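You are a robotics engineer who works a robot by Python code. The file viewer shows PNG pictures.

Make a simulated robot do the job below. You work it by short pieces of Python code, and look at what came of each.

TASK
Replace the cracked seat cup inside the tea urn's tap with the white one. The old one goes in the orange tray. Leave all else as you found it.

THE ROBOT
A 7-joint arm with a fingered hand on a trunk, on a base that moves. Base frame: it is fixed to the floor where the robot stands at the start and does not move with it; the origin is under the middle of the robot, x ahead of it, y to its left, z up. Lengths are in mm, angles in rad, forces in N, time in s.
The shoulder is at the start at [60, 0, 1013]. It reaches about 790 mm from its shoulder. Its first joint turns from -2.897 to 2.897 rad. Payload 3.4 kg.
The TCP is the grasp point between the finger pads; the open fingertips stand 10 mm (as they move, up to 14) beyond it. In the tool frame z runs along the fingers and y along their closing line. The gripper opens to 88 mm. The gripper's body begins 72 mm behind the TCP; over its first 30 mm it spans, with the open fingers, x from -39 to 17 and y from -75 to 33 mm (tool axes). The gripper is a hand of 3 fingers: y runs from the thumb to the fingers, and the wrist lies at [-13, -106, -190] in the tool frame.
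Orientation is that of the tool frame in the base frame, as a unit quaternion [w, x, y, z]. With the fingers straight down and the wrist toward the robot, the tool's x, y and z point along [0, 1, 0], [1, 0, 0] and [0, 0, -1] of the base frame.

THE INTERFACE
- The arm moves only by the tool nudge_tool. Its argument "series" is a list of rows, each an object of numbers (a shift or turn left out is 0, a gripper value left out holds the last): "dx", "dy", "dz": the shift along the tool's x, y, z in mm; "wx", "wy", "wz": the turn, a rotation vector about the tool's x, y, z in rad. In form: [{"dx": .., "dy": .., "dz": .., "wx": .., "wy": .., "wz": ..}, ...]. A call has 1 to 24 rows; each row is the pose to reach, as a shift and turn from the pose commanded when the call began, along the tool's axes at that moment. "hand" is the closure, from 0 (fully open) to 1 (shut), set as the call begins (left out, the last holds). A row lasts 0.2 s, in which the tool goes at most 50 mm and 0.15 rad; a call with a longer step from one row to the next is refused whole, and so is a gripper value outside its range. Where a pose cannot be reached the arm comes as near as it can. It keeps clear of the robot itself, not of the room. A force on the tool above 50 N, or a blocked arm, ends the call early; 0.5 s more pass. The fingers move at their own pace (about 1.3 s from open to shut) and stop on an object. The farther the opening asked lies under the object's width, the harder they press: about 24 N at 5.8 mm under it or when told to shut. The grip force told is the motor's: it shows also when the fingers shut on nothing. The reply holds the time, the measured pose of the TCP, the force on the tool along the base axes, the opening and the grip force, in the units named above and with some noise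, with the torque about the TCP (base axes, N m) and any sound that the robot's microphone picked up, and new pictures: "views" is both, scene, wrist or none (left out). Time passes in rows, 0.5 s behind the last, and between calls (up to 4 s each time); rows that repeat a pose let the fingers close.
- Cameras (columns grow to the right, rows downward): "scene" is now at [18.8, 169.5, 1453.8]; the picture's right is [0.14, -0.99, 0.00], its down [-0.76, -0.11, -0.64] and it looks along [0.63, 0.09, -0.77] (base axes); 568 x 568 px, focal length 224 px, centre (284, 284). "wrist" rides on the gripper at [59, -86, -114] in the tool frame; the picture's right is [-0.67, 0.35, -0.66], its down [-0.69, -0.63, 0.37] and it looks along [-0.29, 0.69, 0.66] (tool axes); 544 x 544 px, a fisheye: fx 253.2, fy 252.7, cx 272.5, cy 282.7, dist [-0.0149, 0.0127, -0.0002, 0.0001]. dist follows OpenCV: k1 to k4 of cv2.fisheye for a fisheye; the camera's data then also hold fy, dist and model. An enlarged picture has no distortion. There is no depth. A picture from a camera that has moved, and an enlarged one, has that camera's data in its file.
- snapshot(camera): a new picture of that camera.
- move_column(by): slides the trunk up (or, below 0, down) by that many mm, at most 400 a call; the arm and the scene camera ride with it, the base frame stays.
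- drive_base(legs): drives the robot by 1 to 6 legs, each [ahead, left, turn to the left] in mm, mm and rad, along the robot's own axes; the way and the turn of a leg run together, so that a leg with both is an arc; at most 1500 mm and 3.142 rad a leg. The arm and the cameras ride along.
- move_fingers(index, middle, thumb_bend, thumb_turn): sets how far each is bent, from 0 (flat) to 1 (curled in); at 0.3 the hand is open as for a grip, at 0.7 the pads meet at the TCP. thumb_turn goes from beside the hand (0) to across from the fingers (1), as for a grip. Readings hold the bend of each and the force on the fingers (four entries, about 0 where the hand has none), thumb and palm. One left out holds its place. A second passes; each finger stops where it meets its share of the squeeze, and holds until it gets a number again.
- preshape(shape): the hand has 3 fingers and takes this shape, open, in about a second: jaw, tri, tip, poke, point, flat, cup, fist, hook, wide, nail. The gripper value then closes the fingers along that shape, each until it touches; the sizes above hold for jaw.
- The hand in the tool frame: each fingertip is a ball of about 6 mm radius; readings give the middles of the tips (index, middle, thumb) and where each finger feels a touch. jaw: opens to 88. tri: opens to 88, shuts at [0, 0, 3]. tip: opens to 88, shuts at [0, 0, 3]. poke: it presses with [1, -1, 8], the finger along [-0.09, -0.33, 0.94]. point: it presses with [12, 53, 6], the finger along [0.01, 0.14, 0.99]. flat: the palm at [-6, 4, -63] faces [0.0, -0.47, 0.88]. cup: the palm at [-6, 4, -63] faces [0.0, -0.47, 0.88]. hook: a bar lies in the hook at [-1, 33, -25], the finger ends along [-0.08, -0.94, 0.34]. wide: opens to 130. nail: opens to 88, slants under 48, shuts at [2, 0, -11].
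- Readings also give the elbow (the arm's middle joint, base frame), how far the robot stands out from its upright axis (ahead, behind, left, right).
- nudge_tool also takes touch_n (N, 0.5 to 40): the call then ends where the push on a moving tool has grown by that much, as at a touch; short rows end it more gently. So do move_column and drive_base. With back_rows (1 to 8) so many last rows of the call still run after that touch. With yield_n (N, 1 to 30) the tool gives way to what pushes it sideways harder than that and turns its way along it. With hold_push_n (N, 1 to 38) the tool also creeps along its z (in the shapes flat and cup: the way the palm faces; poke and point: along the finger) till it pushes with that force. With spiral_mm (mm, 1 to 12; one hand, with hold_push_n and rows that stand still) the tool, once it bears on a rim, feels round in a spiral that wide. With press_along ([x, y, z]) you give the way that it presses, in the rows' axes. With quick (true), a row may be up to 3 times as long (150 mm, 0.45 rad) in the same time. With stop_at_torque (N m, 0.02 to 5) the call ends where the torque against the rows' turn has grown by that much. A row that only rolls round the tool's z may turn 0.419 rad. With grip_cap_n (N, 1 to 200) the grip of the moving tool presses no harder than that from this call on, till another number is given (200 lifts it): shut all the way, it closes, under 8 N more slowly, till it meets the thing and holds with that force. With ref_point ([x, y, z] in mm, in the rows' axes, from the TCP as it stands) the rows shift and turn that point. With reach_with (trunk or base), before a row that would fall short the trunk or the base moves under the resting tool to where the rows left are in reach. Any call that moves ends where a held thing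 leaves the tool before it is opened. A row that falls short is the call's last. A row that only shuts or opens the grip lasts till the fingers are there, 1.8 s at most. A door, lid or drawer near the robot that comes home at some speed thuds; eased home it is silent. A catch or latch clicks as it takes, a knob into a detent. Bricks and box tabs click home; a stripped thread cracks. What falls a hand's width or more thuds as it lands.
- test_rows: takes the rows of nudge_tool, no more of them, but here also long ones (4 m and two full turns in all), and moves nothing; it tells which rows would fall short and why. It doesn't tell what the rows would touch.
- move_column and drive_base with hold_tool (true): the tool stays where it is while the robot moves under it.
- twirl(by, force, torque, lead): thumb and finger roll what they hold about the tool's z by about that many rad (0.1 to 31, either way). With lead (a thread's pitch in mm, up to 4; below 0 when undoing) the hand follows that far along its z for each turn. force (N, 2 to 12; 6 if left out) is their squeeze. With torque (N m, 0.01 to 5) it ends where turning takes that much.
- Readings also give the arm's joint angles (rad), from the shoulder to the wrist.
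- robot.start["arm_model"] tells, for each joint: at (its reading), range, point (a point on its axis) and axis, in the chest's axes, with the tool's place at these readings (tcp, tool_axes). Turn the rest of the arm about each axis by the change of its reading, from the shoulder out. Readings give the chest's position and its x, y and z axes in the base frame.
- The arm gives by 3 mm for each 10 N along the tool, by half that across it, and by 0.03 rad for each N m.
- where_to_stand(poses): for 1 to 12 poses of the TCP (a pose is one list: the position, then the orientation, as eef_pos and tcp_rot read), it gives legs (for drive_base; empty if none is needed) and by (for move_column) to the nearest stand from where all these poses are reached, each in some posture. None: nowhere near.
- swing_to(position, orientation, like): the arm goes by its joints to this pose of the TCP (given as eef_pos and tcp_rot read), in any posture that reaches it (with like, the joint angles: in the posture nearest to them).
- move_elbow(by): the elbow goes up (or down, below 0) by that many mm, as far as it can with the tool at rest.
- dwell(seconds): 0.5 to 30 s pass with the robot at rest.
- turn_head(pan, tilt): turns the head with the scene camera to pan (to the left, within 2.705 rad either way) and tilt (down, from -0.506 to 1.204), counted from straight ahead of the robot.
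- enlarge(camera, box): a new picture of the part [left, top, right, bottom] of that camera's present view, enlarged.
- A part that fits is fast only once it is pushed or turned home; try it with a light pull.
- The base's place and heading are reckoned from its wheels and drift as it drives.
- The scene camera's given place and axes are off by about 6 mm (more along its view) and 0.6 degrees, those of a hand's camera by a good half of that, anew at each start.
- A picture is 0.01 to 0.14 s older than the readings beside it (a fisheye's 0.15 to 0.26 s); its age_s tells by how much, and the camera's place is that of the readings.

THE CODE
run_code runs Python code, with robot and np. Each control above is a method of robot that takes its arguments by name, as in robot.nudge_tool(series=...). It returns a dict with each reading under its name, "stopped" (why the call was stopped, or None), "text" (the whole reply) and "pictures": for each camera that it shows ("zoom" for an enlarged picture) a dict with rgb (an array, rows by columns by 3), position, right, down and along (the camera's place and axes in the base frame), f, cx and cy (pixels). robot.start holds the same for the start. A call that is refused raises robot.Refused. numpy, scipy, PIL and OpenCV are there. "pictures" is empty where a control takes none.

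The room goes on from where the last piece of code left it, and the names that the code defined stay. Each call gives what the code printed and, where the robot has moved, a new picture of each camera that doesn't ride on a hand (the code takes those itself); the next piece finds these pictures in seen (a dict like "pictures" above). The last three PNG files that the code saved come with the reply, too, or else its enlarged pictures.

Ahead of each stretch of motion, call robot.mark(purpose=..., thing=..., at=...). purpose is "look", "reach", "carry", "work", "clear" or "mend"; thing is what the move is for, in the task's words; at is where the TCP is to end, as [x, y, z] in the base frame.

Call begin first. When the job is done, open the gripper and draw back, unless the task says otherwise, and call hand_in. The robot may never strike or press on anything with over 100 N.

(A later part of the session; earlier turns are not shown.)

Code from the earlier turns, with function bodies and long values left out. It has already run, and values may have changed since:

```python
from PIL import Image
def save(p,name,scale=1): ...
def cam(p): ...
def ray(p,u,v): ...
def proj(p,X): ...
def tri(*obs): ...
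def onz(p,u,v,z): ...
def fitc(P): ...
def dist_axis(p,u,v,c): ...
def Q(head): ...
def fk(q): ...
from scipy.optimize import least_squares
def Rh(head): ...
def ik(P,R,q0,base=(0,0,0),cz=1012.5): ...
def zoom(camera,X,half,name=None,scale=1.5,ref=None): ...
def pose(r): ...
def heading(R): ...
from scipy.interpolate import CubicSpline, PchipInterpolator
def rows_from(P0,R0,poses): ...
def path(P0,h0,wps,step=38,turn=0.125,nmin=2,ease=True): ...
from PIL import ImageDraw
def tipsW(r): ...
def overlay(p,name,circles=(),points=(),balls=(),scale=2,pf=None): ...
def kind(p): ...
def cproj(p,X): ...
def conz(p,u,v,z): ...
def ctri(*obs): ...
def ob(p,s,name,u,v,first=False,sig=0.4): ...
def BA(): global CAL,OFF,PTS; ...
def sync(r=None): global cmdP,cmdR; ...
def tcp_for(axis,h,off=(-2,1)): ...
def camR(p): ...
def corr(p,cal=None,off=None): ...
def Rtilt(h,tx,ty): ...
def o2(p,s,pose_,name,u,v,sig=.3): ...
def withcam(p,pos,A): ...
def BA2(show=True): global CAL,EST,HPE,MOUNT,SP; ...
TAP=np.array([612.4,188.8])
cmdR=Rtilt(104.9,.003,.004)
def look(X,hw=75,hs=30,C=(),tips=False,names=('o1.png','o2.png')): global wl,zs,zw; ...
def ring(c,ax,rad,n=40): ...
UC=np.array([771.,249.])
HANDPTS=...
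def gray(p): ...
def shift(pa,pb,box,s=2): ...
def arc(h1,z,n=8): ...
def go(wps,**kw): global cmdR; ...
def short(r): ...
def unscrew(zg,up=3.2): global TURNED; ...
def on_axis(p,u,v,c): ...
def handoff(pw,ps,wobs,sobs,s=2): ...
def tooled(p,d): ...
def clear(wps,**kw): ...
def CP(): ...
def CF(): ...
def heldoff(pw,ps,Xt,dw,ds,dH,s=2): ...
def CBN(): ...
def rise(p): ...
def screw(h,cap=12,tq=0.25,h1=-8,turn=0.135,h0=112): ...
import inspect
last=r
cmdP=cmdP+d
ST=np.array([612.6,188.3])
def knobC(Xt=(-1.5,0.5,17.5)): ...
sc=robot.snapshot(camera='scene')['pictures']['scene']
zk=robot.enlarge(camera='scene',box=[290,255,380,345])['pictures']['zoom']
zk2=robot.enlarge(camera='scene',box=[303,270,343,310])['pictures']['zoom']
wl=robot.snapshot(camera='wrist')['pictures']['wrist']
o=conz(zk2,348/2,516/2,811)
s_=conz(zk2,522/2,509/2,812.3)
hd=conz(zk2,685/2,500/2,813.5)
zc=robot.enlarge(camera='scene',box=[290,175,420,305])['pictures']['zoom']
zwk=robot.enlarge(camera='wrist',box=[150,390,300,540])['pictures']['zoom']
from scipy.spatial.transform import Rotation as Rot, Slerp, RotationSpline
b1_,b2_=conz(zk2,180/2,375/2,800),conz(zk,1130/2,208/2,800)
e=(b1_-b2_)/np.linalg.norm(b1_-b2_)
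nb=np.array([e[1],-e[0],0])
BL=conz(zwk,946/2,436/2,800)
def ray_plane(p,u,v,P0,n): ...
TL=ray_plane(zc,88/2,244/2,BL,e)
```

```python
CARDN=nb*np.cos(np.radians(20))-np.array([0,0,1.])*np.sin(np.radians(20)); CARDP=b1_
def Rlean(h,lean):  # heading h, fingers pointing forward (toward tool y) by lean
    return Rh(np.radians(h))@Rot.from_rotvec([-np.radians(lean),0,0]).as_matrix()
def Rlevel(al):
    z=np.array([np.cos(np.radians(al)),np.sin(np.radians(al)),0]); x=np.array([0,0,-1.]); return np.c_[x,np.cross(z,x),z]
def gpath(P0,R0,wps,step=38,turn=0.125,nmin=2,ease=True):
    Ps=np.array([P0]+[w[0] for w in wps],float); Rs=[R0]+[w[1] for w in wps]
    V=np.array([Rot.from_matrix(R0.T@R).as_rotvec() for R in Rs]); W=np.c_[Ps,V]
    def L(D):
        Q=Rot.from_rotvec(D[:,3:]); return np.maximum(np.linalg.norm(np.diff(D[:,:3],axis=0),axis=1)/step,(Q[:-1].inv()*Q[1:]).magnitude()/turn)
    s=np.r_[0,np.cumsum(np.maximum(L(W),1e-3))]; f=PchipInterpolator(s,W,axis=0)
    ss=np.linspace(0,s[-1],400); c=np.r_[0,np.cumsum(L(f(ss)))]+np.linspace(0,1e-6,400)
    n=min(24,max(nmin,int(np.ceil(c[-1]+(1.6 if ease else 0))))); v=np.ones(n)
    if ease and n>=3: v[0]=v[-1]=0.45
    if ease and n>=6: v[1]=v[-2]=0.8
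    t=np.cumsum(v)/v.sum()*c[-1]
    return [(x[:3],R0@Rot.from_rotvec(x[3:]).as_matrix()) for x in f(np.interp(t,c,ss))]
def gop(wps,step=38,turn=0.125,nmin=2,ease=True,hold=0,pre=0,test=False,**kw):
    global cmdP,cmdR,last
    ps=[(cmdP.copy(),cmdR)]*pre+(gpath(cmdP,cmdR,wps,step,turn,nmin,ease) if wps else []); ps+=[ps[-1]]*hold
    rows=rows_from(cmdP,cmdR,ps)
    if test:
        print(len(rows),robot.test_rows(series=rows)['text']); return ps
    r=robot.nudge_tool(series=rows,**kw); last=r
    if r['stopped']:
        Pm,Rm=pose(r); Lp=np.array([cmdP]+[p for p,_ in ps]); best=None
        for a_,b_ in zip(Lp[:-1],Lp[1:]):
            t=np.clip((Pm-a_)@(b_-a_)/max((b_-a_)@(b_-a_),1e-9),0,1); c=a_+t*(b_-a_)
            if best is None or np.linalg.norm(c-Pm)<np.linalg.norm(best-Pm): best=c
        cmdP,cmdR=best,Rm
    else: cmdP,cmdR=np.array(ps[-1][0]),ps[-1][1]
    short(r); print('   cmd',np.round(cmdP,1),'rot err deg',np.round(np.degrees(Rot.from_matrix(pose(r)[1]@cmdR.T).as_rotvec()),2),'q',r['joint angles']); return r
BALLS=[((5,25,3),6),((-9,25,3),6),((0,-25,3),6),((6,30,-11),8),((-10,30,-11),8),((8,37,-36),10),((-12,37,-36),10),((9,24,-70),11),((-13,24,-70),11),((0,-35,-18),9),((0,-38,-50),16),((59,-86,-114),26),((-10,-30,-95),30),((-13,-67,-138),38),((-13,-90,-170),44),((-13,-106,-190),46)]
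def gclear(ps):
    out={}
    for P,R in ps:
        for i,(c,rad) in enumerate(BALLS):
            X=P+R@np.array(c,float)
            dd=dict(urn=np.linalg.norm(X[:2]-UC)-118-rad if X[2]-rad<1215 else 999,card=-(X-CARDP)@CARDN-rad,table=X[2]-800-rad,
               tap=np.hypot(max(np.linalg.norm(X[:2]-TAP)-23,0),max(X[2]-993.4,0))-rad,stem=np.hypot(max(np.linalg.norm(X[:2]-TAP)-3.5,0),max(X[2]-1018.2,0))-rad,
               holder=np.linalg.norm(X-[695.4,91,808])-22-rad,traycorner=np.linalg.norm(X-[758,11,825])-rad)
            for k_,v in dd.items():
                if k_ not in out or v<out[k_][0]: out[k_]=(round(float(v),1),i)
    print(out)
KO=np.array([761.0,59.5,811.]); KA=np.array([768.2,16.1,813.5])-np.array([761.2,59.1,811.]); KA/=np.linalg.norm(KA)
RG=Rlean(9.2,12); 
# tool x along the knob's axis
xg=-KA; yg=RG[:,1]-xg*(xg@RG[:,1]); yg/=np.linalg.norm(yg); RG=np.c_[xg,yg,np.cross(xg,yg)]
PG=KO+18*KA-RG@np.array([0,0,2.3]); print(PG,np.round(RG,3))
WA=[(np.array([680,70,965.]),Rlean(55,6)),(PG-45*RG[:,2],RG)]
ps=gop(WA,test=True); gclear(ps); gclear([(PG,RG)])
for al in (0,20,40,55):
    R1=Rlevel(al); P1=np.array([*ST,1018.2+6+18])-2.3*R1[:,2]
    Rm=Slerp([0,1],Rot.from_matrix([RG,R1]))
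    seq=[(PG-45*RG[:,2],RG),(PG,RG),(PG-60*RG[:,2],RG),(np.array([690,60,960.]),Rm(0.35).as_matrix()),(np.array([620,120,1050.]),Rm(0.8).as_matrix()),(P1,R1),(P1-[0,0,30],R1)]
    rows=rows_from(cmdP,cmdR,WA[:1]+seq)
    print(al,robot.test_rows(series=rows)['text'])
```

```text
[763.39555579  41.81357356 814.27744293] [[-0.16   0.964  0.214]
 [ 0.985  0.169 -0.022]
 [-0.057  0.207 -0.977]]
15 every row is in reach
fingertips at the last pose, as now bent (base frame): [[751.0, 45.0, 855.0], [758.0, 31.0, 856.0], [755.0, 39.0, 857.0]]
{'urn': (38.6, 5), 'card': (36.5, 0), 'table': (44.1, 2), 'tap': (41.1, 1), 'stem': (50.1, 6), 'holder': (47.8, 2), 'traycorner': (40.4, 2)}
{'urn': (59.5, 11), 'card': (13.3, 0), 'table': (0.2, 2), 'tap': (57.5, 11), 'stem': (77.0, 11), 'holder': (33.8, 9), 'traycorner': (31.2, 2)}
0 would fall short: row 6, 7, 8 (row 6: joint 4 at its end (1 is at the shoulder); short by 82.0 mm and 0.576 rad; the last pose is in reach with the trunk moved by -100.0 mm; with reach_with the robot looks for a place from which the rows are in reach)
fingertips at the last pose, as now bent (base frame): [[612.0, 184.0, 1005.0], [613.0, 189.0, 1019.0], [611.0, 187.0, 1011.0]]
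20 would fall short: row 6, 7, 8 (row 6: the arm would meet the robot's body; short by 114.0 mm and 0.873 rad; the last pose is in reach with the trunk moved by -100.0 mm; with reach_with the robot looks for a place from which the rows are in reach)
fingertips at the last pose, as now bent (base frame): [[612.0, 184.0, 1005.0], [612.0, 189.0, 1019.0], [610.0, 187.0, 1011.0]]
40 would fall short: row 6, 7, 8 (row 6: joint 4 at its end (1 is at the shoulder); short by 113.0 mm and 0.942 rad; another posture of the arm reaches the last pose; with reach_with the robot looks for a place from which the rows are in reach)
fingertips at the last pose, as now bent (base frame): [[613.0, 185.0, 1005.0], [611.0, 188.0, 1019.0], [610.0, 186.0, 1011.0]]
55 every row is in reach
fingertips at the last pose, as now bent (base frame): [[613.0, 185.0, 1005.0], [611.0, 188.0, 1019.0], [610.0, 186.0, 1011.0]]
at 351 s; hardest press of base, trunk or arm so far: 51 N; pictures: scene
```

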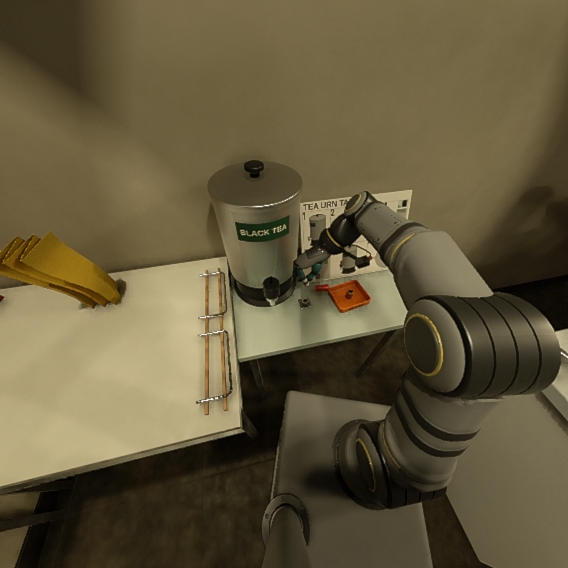

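```python
RG=Rlean(9.2,4); xg=-KA; yg=RG[:,1]-xg*(xg@RG[:,1]); yg/=np.linalg.norm(yg); RG=np.c_[xg,yg,np.cross(xg,yg)]
PG=KO+18*KA-RG@np.array([0,0,2.3]); gclear([(PG,RG)])
print([ (np.round(j['range'],2).tolist()) for j in robot.start['arm_model']['joints']] if 'joints' in robot.start['arm_model'] else robot.start['arm_model'])
WA=[(np.array([680,70,965.]),Rlean(55,2)),(PG-45*RG[:,2],RG)]
for al in (50,62,70,80,90):
    R1=Rlevel(al); P1=np.array([*ST,1018.2+6+18])-2.3*R1[:,2]
    Rm=Slerp([0,1],Rot.from_matrix([RG,R1]))
    seq=[(PG-45*RG[:,2],RG),(PG,RG),(PG-60*RG[:,2],RG),(np.array([700,55,950.]),Rm(0.35).as_matrix()),(np.array([635,115,1040.]),Rm(0.8).as_matrix()),(P1,R1),(P1-[0,0,35],R1)]
    rows=rows_from(cmdP,cmdR,WA[:1]+seq)
    print(al,round(np.degrees(Rot.from_matrix(RG.T@R1).magnitude())),robot.test_rows(series=rows)['text'].split('\n')[0])
    gclear(gpath(PG,RG,seq[2:6])); gclear([(P1-[0,0,30],R1)])
print(last['joint angles'])
```

```text
{'urn': (48.6, 11), 'card': (10.6, 3), 'table': (3.6, 2), 'tap': (60.1, 11), 'stem': (79.6, 11), 'holder': (35.7, 9), 'traycorner': (30.0, 2)}
{'at': [0.45902, 0.09774, -0.22689, 1.44443, 0.45955, 1.11387, -0.78103], 'range': [[-2.86234, 2.86234], [-1.46608, 2.05949], [-2.56563, 2.56563], [0.03491, 2.56563], [-2.86234, 2.86234], [-2.00713, 2.00713], [-3.00197, 3.00197]], 'point': [[60.4, -0.2, -153.2], [60.4, -0.2, 0.3], [67.3, -3.6, 78.1], [109.7, -33.2, 256.2], [186.3, -94.7, 293.5], [350.0, -228.1, 299.9], [392.0, -228.1, 244.0]], 'axis': [[-0.0004, 0.0002, -1.0], [0.443, 0.8965, 0.0], [0.0879, -0.0434, 0.9952], [0.6324, 0.7743, -0.0221], [0.7746, -0.6317, 0.0307], [0.5624, 0.7101, 0.4235], [0.6014, 0.0002, -0.7989]], 'slides': [False, False, False, False, False, False, False], 'tcp': [455.8, -215.4, 110.1], 'tool_axes':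 [[0.0, 1.0, 0.0002], [1.0, 0.0, -0.0005], [-0.0005, 0.0002, -1.0]]}
50 142 every row is in reach
{'urn': (34.4, 2), 'card': (16.7, 3), 'table': (20.0, 2), 'tap': (35.8, 3), 'stem': (17.0, 0), 'holder': (41.9, 9), 'traycorner': (27.5, 2)}
{'urn': (34.4, 2), 'card': (176.5, 2), 'table': (127.2, 11), 'tap': (7.9, 0), 'stem': (15.0, 0), 'holder': (130.1, 11), 'traycorner': (177.3, 11)}
62 150 every row is in reach
{'urn': (29.8, 2), 'card': (17.1, 3), 'table': (20.9, 2), 'tap': (35.9, 3), 'stem': (19.3, 0), 'holder': (42.3, 9), 'traycorner': (27.6, 2)}
{'urn': (29.8, 2), 'card': (172.6, 2), 'table': (127.2, 11), 'tap': (7.9, 0), 'stem': (15.1, 0), 'holder': (116.2, 11), 'traycorner': (155.7, 11)}
70 156 every row is in reach
{'urn': (27.1, 2), 'card': (17.3, 3), 'table': (21.5, 2), 'tap': (35.9, 3), 'stem': (20.1, 0), 'holder': (42.6, 9), 'traycorner': (27.7, 2)}
{'urn': (27.1, 2), 'card': (158.2, 11), 'table': (127.2, 11), 'tap': (7.9, 0), 'stem': (15.1, 0), 'holder': (108.7, 11), 'traycorner': (143.8, 11)}
80 163 every row is in reach
{'urn': (24.3, 2), 'card': (17.6, 3), 'table': (22.2, 2), 'tap': (35.9, 3), 'stem': (21.4, 0), 'holder': (42.9, 2), 'traycorner': (27.9, 2)}
{'urn': (24.3, 2), 'card': (134.5, 11), 'table': (127.2, 11), 'tap': (7.9, 0), 'stem': (15.2, 0), 'holder': (101.8, 11), 'traycorner': (133.0, 11)}
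90 170 every row is in reach
{'urn': (20.6, 9), 'card': (17.9, 3), 'table': (23.0, 2), 'tap': (35.9, 3), 'stem': (22.5, 0), 'holder': (43.0, 2), 'traycorner': (28.0, 2)}
{'urn': (20.6, 9), 'card': (111.2, 11), 'table': (127.2, 11), 'tap': (7.9, 0), 'stem': (15.3, 0), 'holder': (98.5, 11), 'traycorner': (127.9, 11)}
[-0.3, 0.169, -0.117, 1.709, 0.677, 1.367, -1.81]
at 351 s; hardest press of base, trunk or arm so far: 51 N; pictures: scene
```

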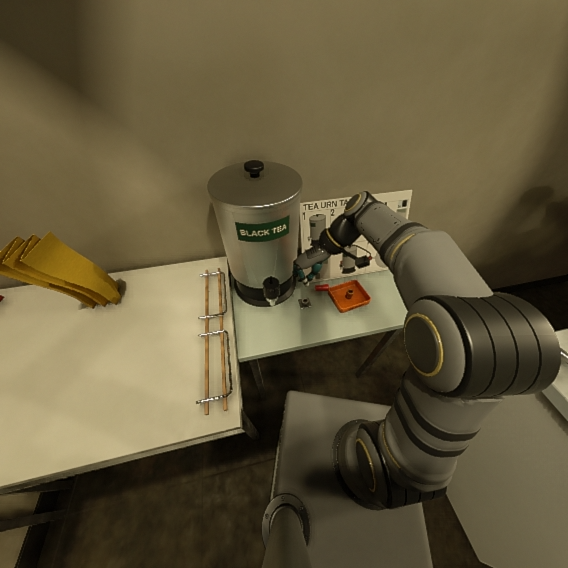

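```python
PA=PG-38*RG[:,2]
WA=[(np.array([682,70,962.]),Rlean(55,2)),(PG-75*RG[:,2]+[-6,0,0],Rlean(16,4)),(PA,RG)]
gclear(gpath(cmdP,cmdR,WA,step=30))
robot.mark(purpose='mend',thing='red knob',at=[float(v) for v in PG])
r=gop(WA,step=30,hold=2,hand=0.545,grip_cap_n=7)
def ring(c,ax,rad,n=60):
    ax=np.array(ax,float)/np.linalg.norm(ax); e1=np.cross(ax,[0.3,0.1,0.9]); e1/=np.linalg.norm(e1); e2=np.cross(ax,e1)
    return [np.array(c)+rad*(np.cos(t)*e1+np.sin(t)*e2) for t in np.linspace(0,2*np.pi,n,endpoint=False)]
def knobpts(O,A): return ring(O,A,11)+ring(O+22*A,A,11)+ring(O+42*A,A,13.5)
def look2(X,pts,hw=75,hs=24,C=(),names=('o1.png','o2.png')):
    a,b=look(X,hw=hw,hs=hs,C=C,tips=True,names=names)
    for p,nm in zip((a,b),names):
        im=Image.open(nm); d=ImageDraw.Draw(im)
        for c in pts:
            u,v=cproj(p,c)*2; d.ellipse([u-1,v-1,u+1,v+1],fill=(255,255,0))
        im.save(nm)
    return a,b
a,b=look2(KO+20*KA+[0,0,12],knobpts(KO,KA),hw=80,hs=26)
```

```text
{'urn': (34.9, 5), 'card': (25.6, 3), 'table': (41.4, 2), 'tap': (40.4, 4), 'stem': (49.2, 6), 'holder': (48.8, 2), 'traycorner': (36.1, 2)}
t 355.1 stop None P [760.3  41.  852.8] head 9.9 z [ 0.081 -0.05  -0.995] F [-0.2, 0.1, -0.4] T [0.0, -0.01, -0.01] w 39.2 gf 0.1
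   tips [[4.4, 25.3, 2.3], [-9.4, 25.9, 2.2], [-0.4, -26.0, 3.5]] ff [0.0, 0.0, 0.0, 0.1, 0.1, 0.0]
    ['mean force: [-0.29, -0.3, -0.48]']
   cmd [760.7  43.6 852.2] rot err deg [-0.29 -0.15  0.37] q [-0.635, 0.466, -0.435, 1.946, 0.703, 0.072, -0.564]
at 355 s; hardest press of base, trunk or arm so far: 51 N; pictures: scene, o1.png, o2.png
```

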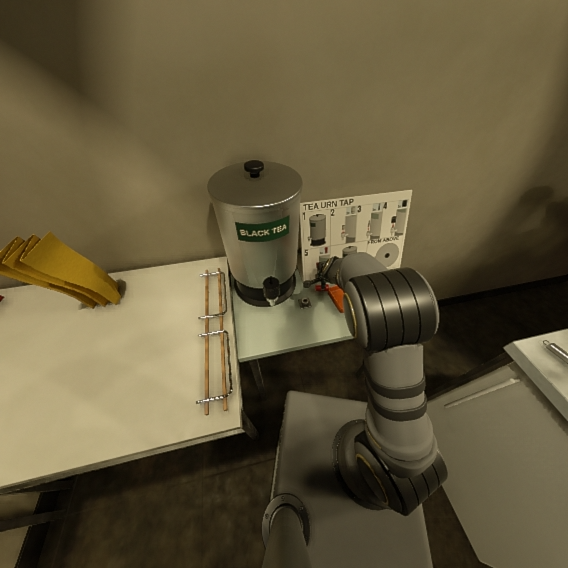

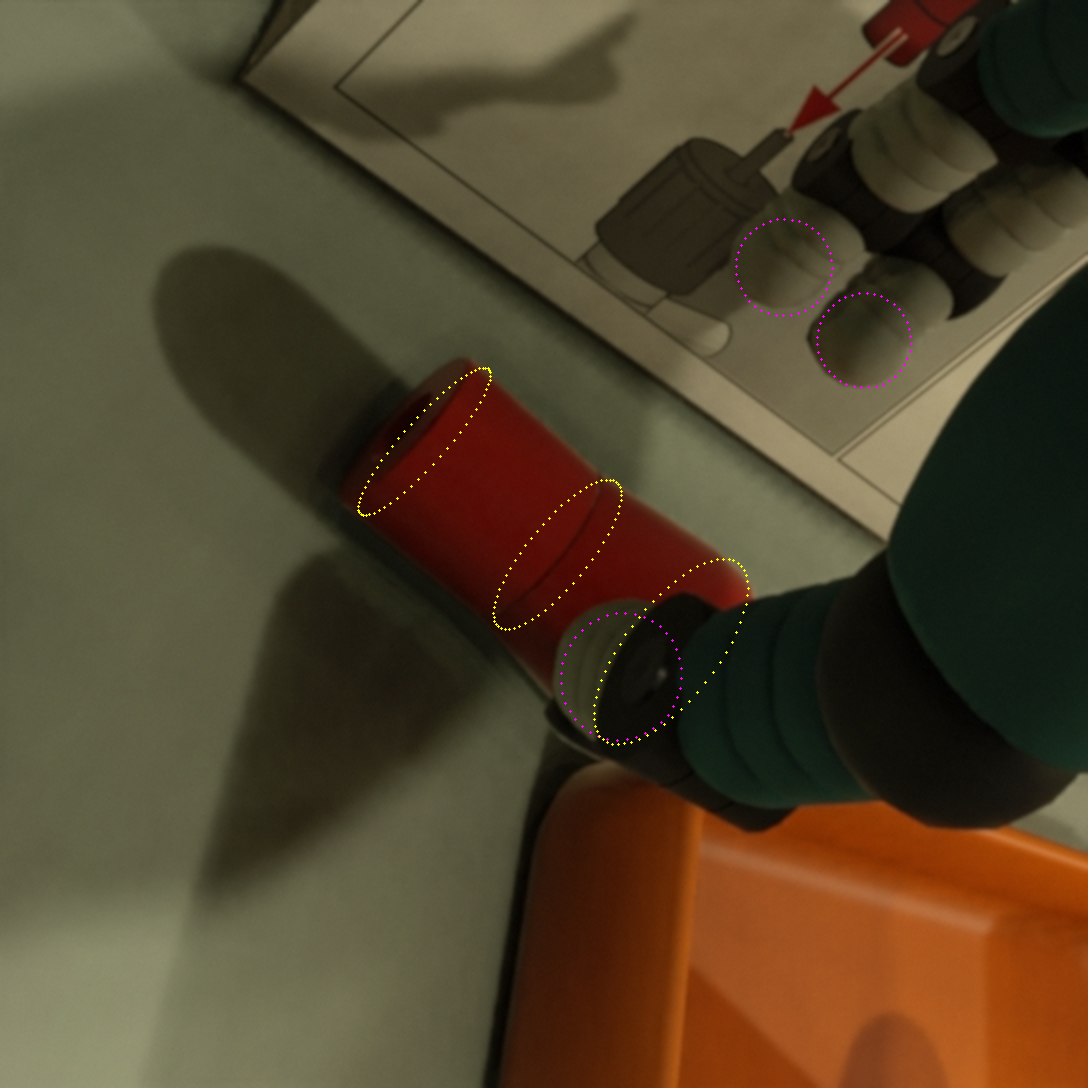

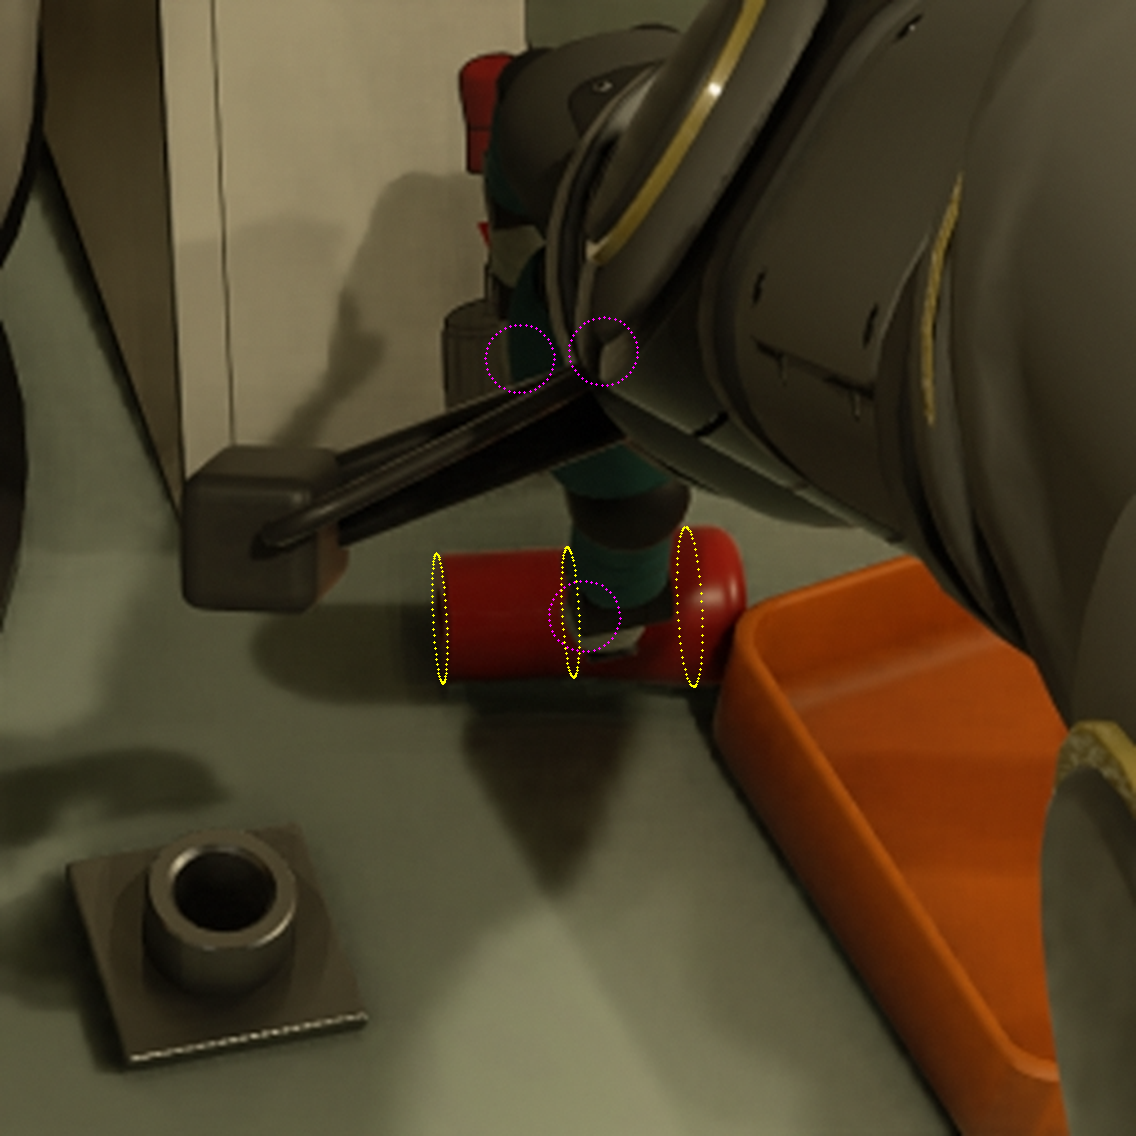

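```python
d=handoff(a,b,[(KO,-16,-12),(KO+22*KA,-13,-8)],[((-0.4,-26,3.2),17,4)])
cmdP=cmdP+d
robot.mark(purpose='mend',thing='red knob',at=[float(v) for v in PG])
r=gop([(PG-18*RG[:,2],RG),(PG,RG)],step=8,hold=2,touch_n=4)
a,b=look2(KO+20*KA,knobpts(KO,KA),hw=70,hs=20)
```

```text
true-cmd [ 2.31 -2.95 -2.56] res [ 0.13 -0.08  0.19 -0.22 -0.   -0.49]
t 357.2 stop None P [760.6  42.  816.9] head 9.4 z [ 0.081 -0.056 -0.995] F [0.0, 0.0, 0.5] T [-0.01, 0.01, -0.03] w 39.2 gf 0.1
   tips [[4.4, 25.3, 2.3], [-9.4, 25.9, 2.2], [-0.4, -26.0, 3.5]] ff [0.0, 0.1, 0.0, 0.0, 0.0, 0.1]
    ['mean force: [0.03, -0.26, 0.43]']
   cmd [763.7  41.9 814.3] rot err deg [-0.6  -0.19 -0.12] q [-0.469, 0.536, -0.237, 1.944, 0.693, -0.044, -0.578]
at 357 s; hardest press of base, trunk or arm so far: 51 N; pictures: scene, o1.png, o2.png
```

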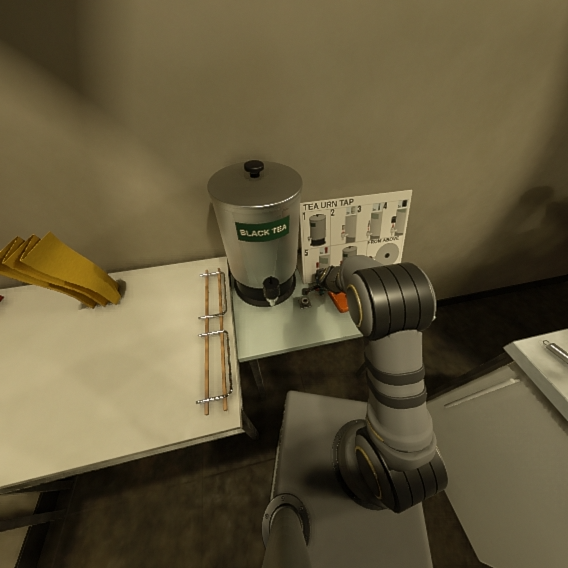

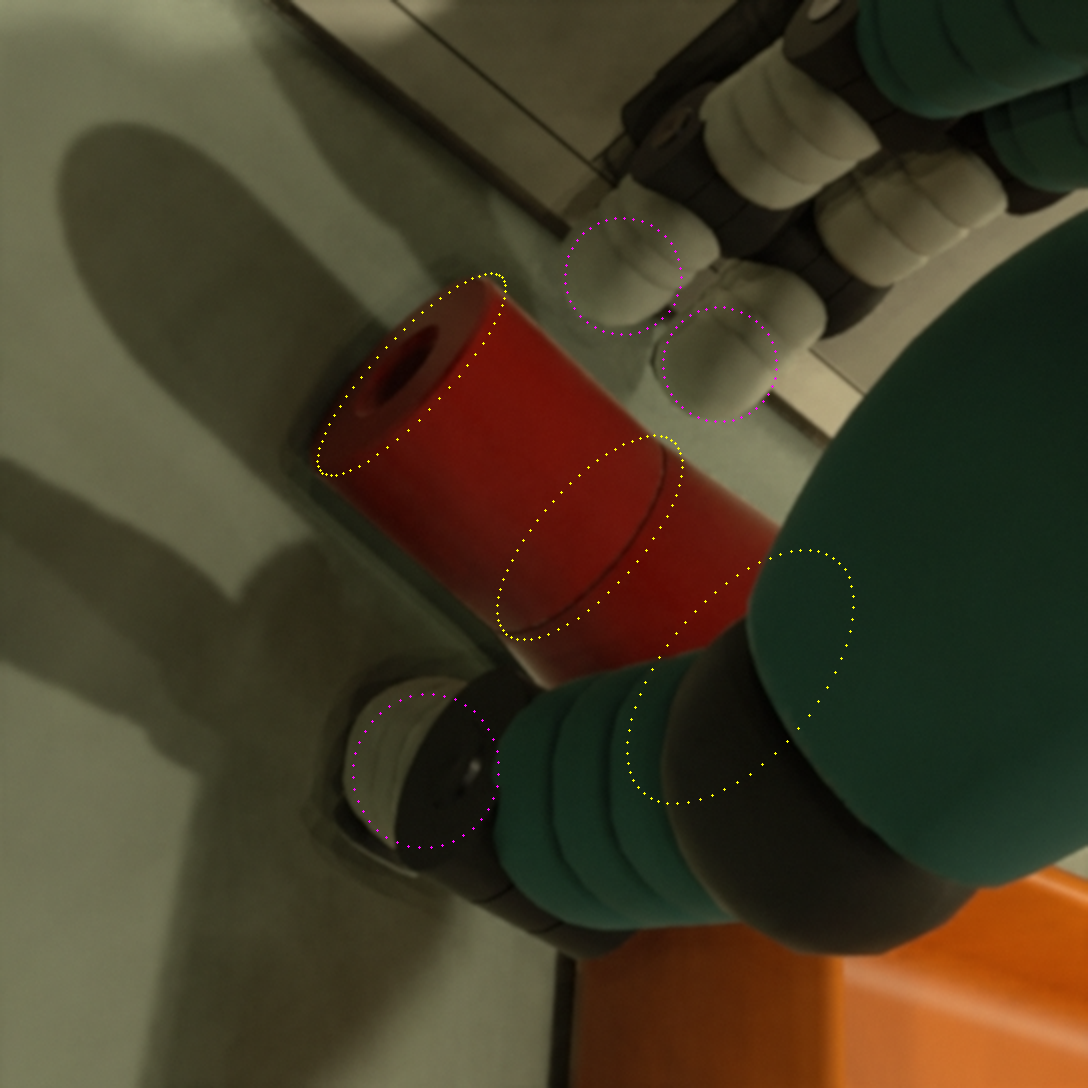

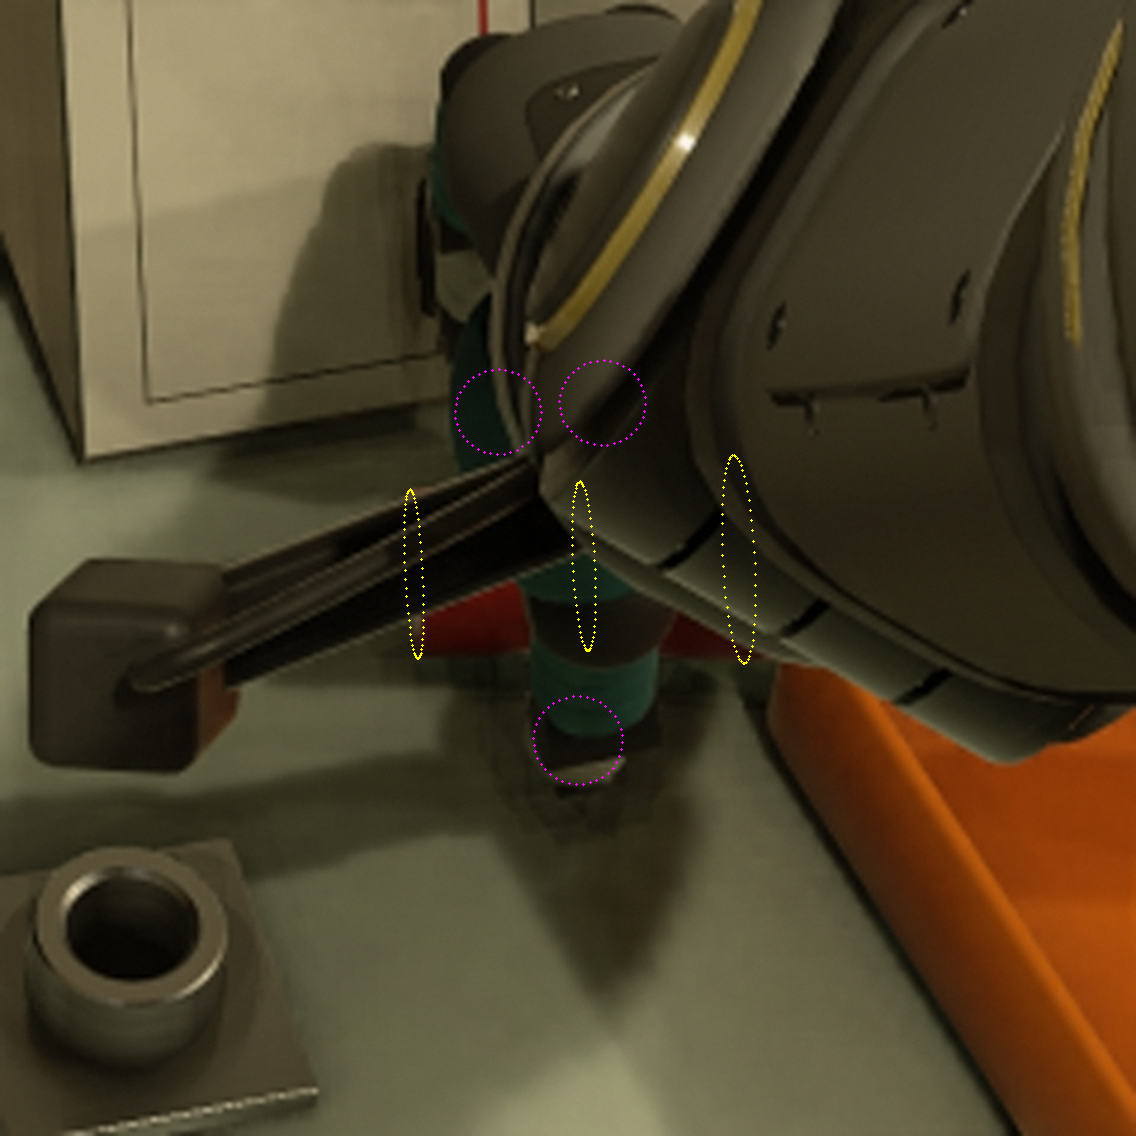

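```python
HO=np.array([695.4,91,816.8])
wl=robot.snapshot(camera='wrist')['pictures']['wrist']; save(wl,'w.png',2)
zh=zoom('wrist',HO,55,ref=wl); zh['tool']=(cmdP.copy(),cmdR.copy())
overlay(zh,'h.png',circles=[(HO,11.8),(HO,8.5)],points=[HO],pf=cproj)
zs_=zoom('scene',HO,12,ref=corr(robot.snapshot(camera='scene')['pictures']['scene']))
overlay(zs_,'h2.png',circles=[(HO,11.8),(HO,8.5)],points=[HO],pf=cproj)
```

```text
at 357 s; hardest press of base, trunk or arm so far: 51 N; pictures: w.png, h.png, h2.png
```

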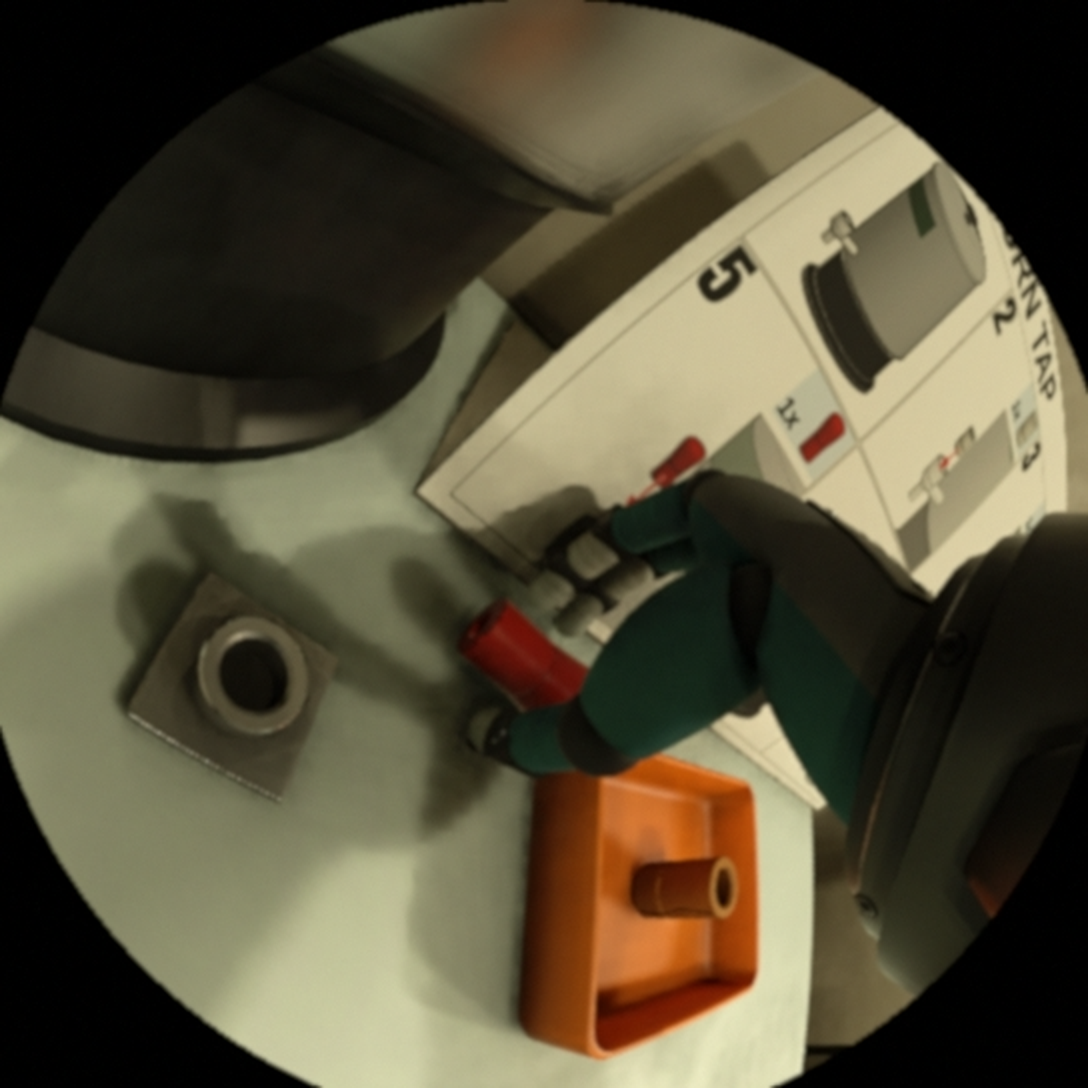

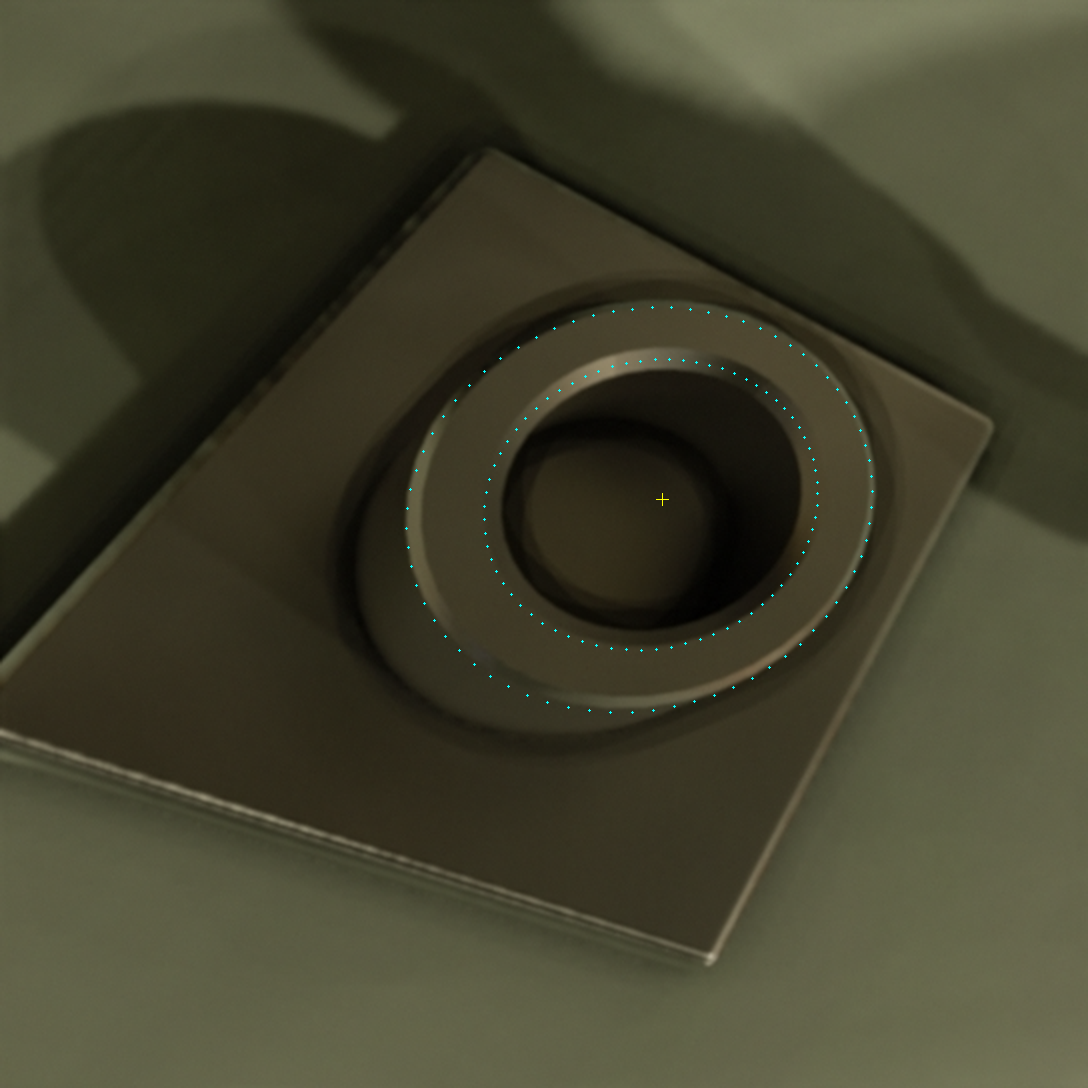

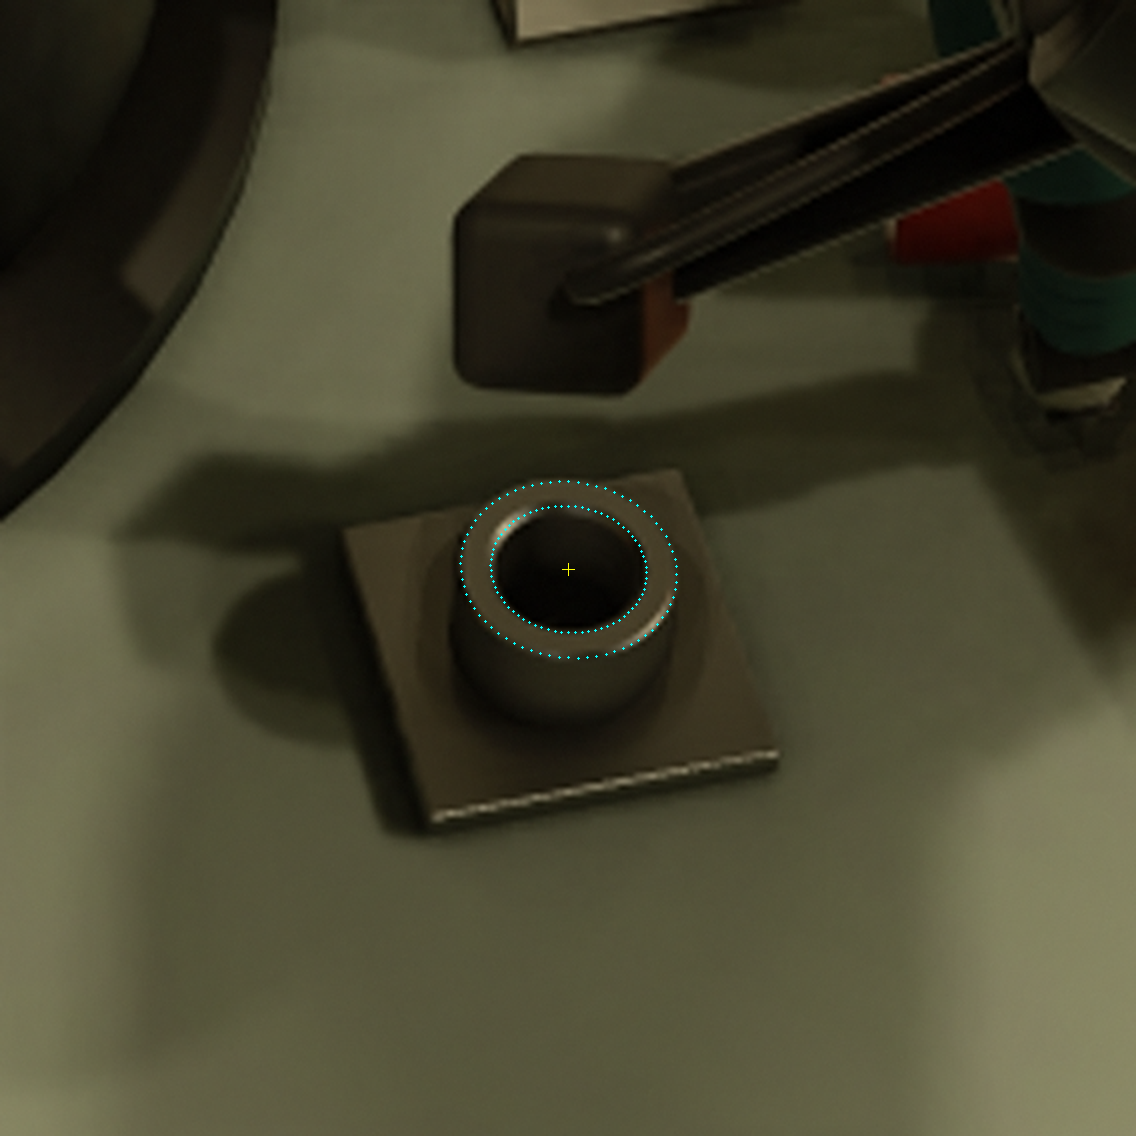

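```python
def fitpose(obs,R,sobs=()):
    # obs: (pic, static X, du, dv in 2x px)
    def f(d):
        res=[]
        for p,X,du,dv in obs:
            q=dict(p); q['tool']=(p['tool'][0]+d,R); k_=np.linalg.norm(np.array(X)-corr(p)['position'])/p['f']
            res+=list((cproj(q,X)-cproj(p,X)-np.array([du,dv])/2)*k_)
        return np.r_[res,d*0.02]
    s=least_squares(f,np.zeros(3)); return s.x,np.round(s.fun[:-3],2)
obs=[(zh,HO,0,-5),(a,KO,-9,-3),(a,KO+22*KA,-8,-4)]
for R in (cmdR,pose(last)[1]):
    d,res=fitpose(obs,R); Pt=cmdP+d
    print(np.round(d,2),res,'open end in tool',np.round(R.T@(KO-Pt),1),'axis',np.round(R.T@KA,3),'s=18',np.round(R.T@(KO+18*KA-Pt),1))
```

```text
[-0.64 -0.28  1.25] [-0.02 -0.08  0.1   0.05 -0.07  0.04] open end in tool [18.2  0.6  3.6] axis [-1.  0.  0.] s=18 [0.2 0.6 3.6]
[-0.36 -0.41  0.97] [-0.02 -0.01  0.14 -0.03 -0.12  0.04] open end in tool [18.4  0.3  3.1] axis [-1.     0.001  0.011] s=18 [0.4 0.3 3.3]
at 357 s; hardest press of base, trunk or arm so far: 51 N; pictures: none, as the robot has not moved
```

```python
cmdP=cmdP+np.array([-0.5,-0.35,1.1])
robot.mark(purpose='mend',thing='red knob',at=[float(v) for v in PG])
r=gop([(PG+0.2*RG[:,2],RG)],nmin=2,ease=False,hold=6,hand=1.0,grip_cap_n=7)
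a,b=look2(KO+20*KA,knobpts(KO,KA),hw=70,hs=20)
```

```text
t 360.2 stop None P [761.   42.3 815.9] head 9.4 z [ 0.082 -0.051 -0.995] F [0.5, 0.1, 1.5] T [0.0, 0.03, 0.03] w 19.3 gf 6.8
   tips [[5.3, 12.8, 3.1], [-9.0, 15.7, 2.7], [-1.0, -16.3, 2.5]] ff [4.0, 2.8, 0.0, 0.1, 6.5, 0.1]
    ['mean force: [0.36, 0.06, 0.53]', 'touch: [[4.8, 10.0, 2.8], [-10.6, 11.2, 3.7], [-0.2, -11.5, 1.5]]']
   cmd [763.7  41.9 814.1] rot err deg [-0.35 -0.25 -0.11] q [-0.464, 0.541, -0.23, 1.941, 0.691, -0.047, -0.576]
at 360 s; hardest press of base, trunk or arm so far: 51 N; pictures: scene, o1.png, o2.png
```

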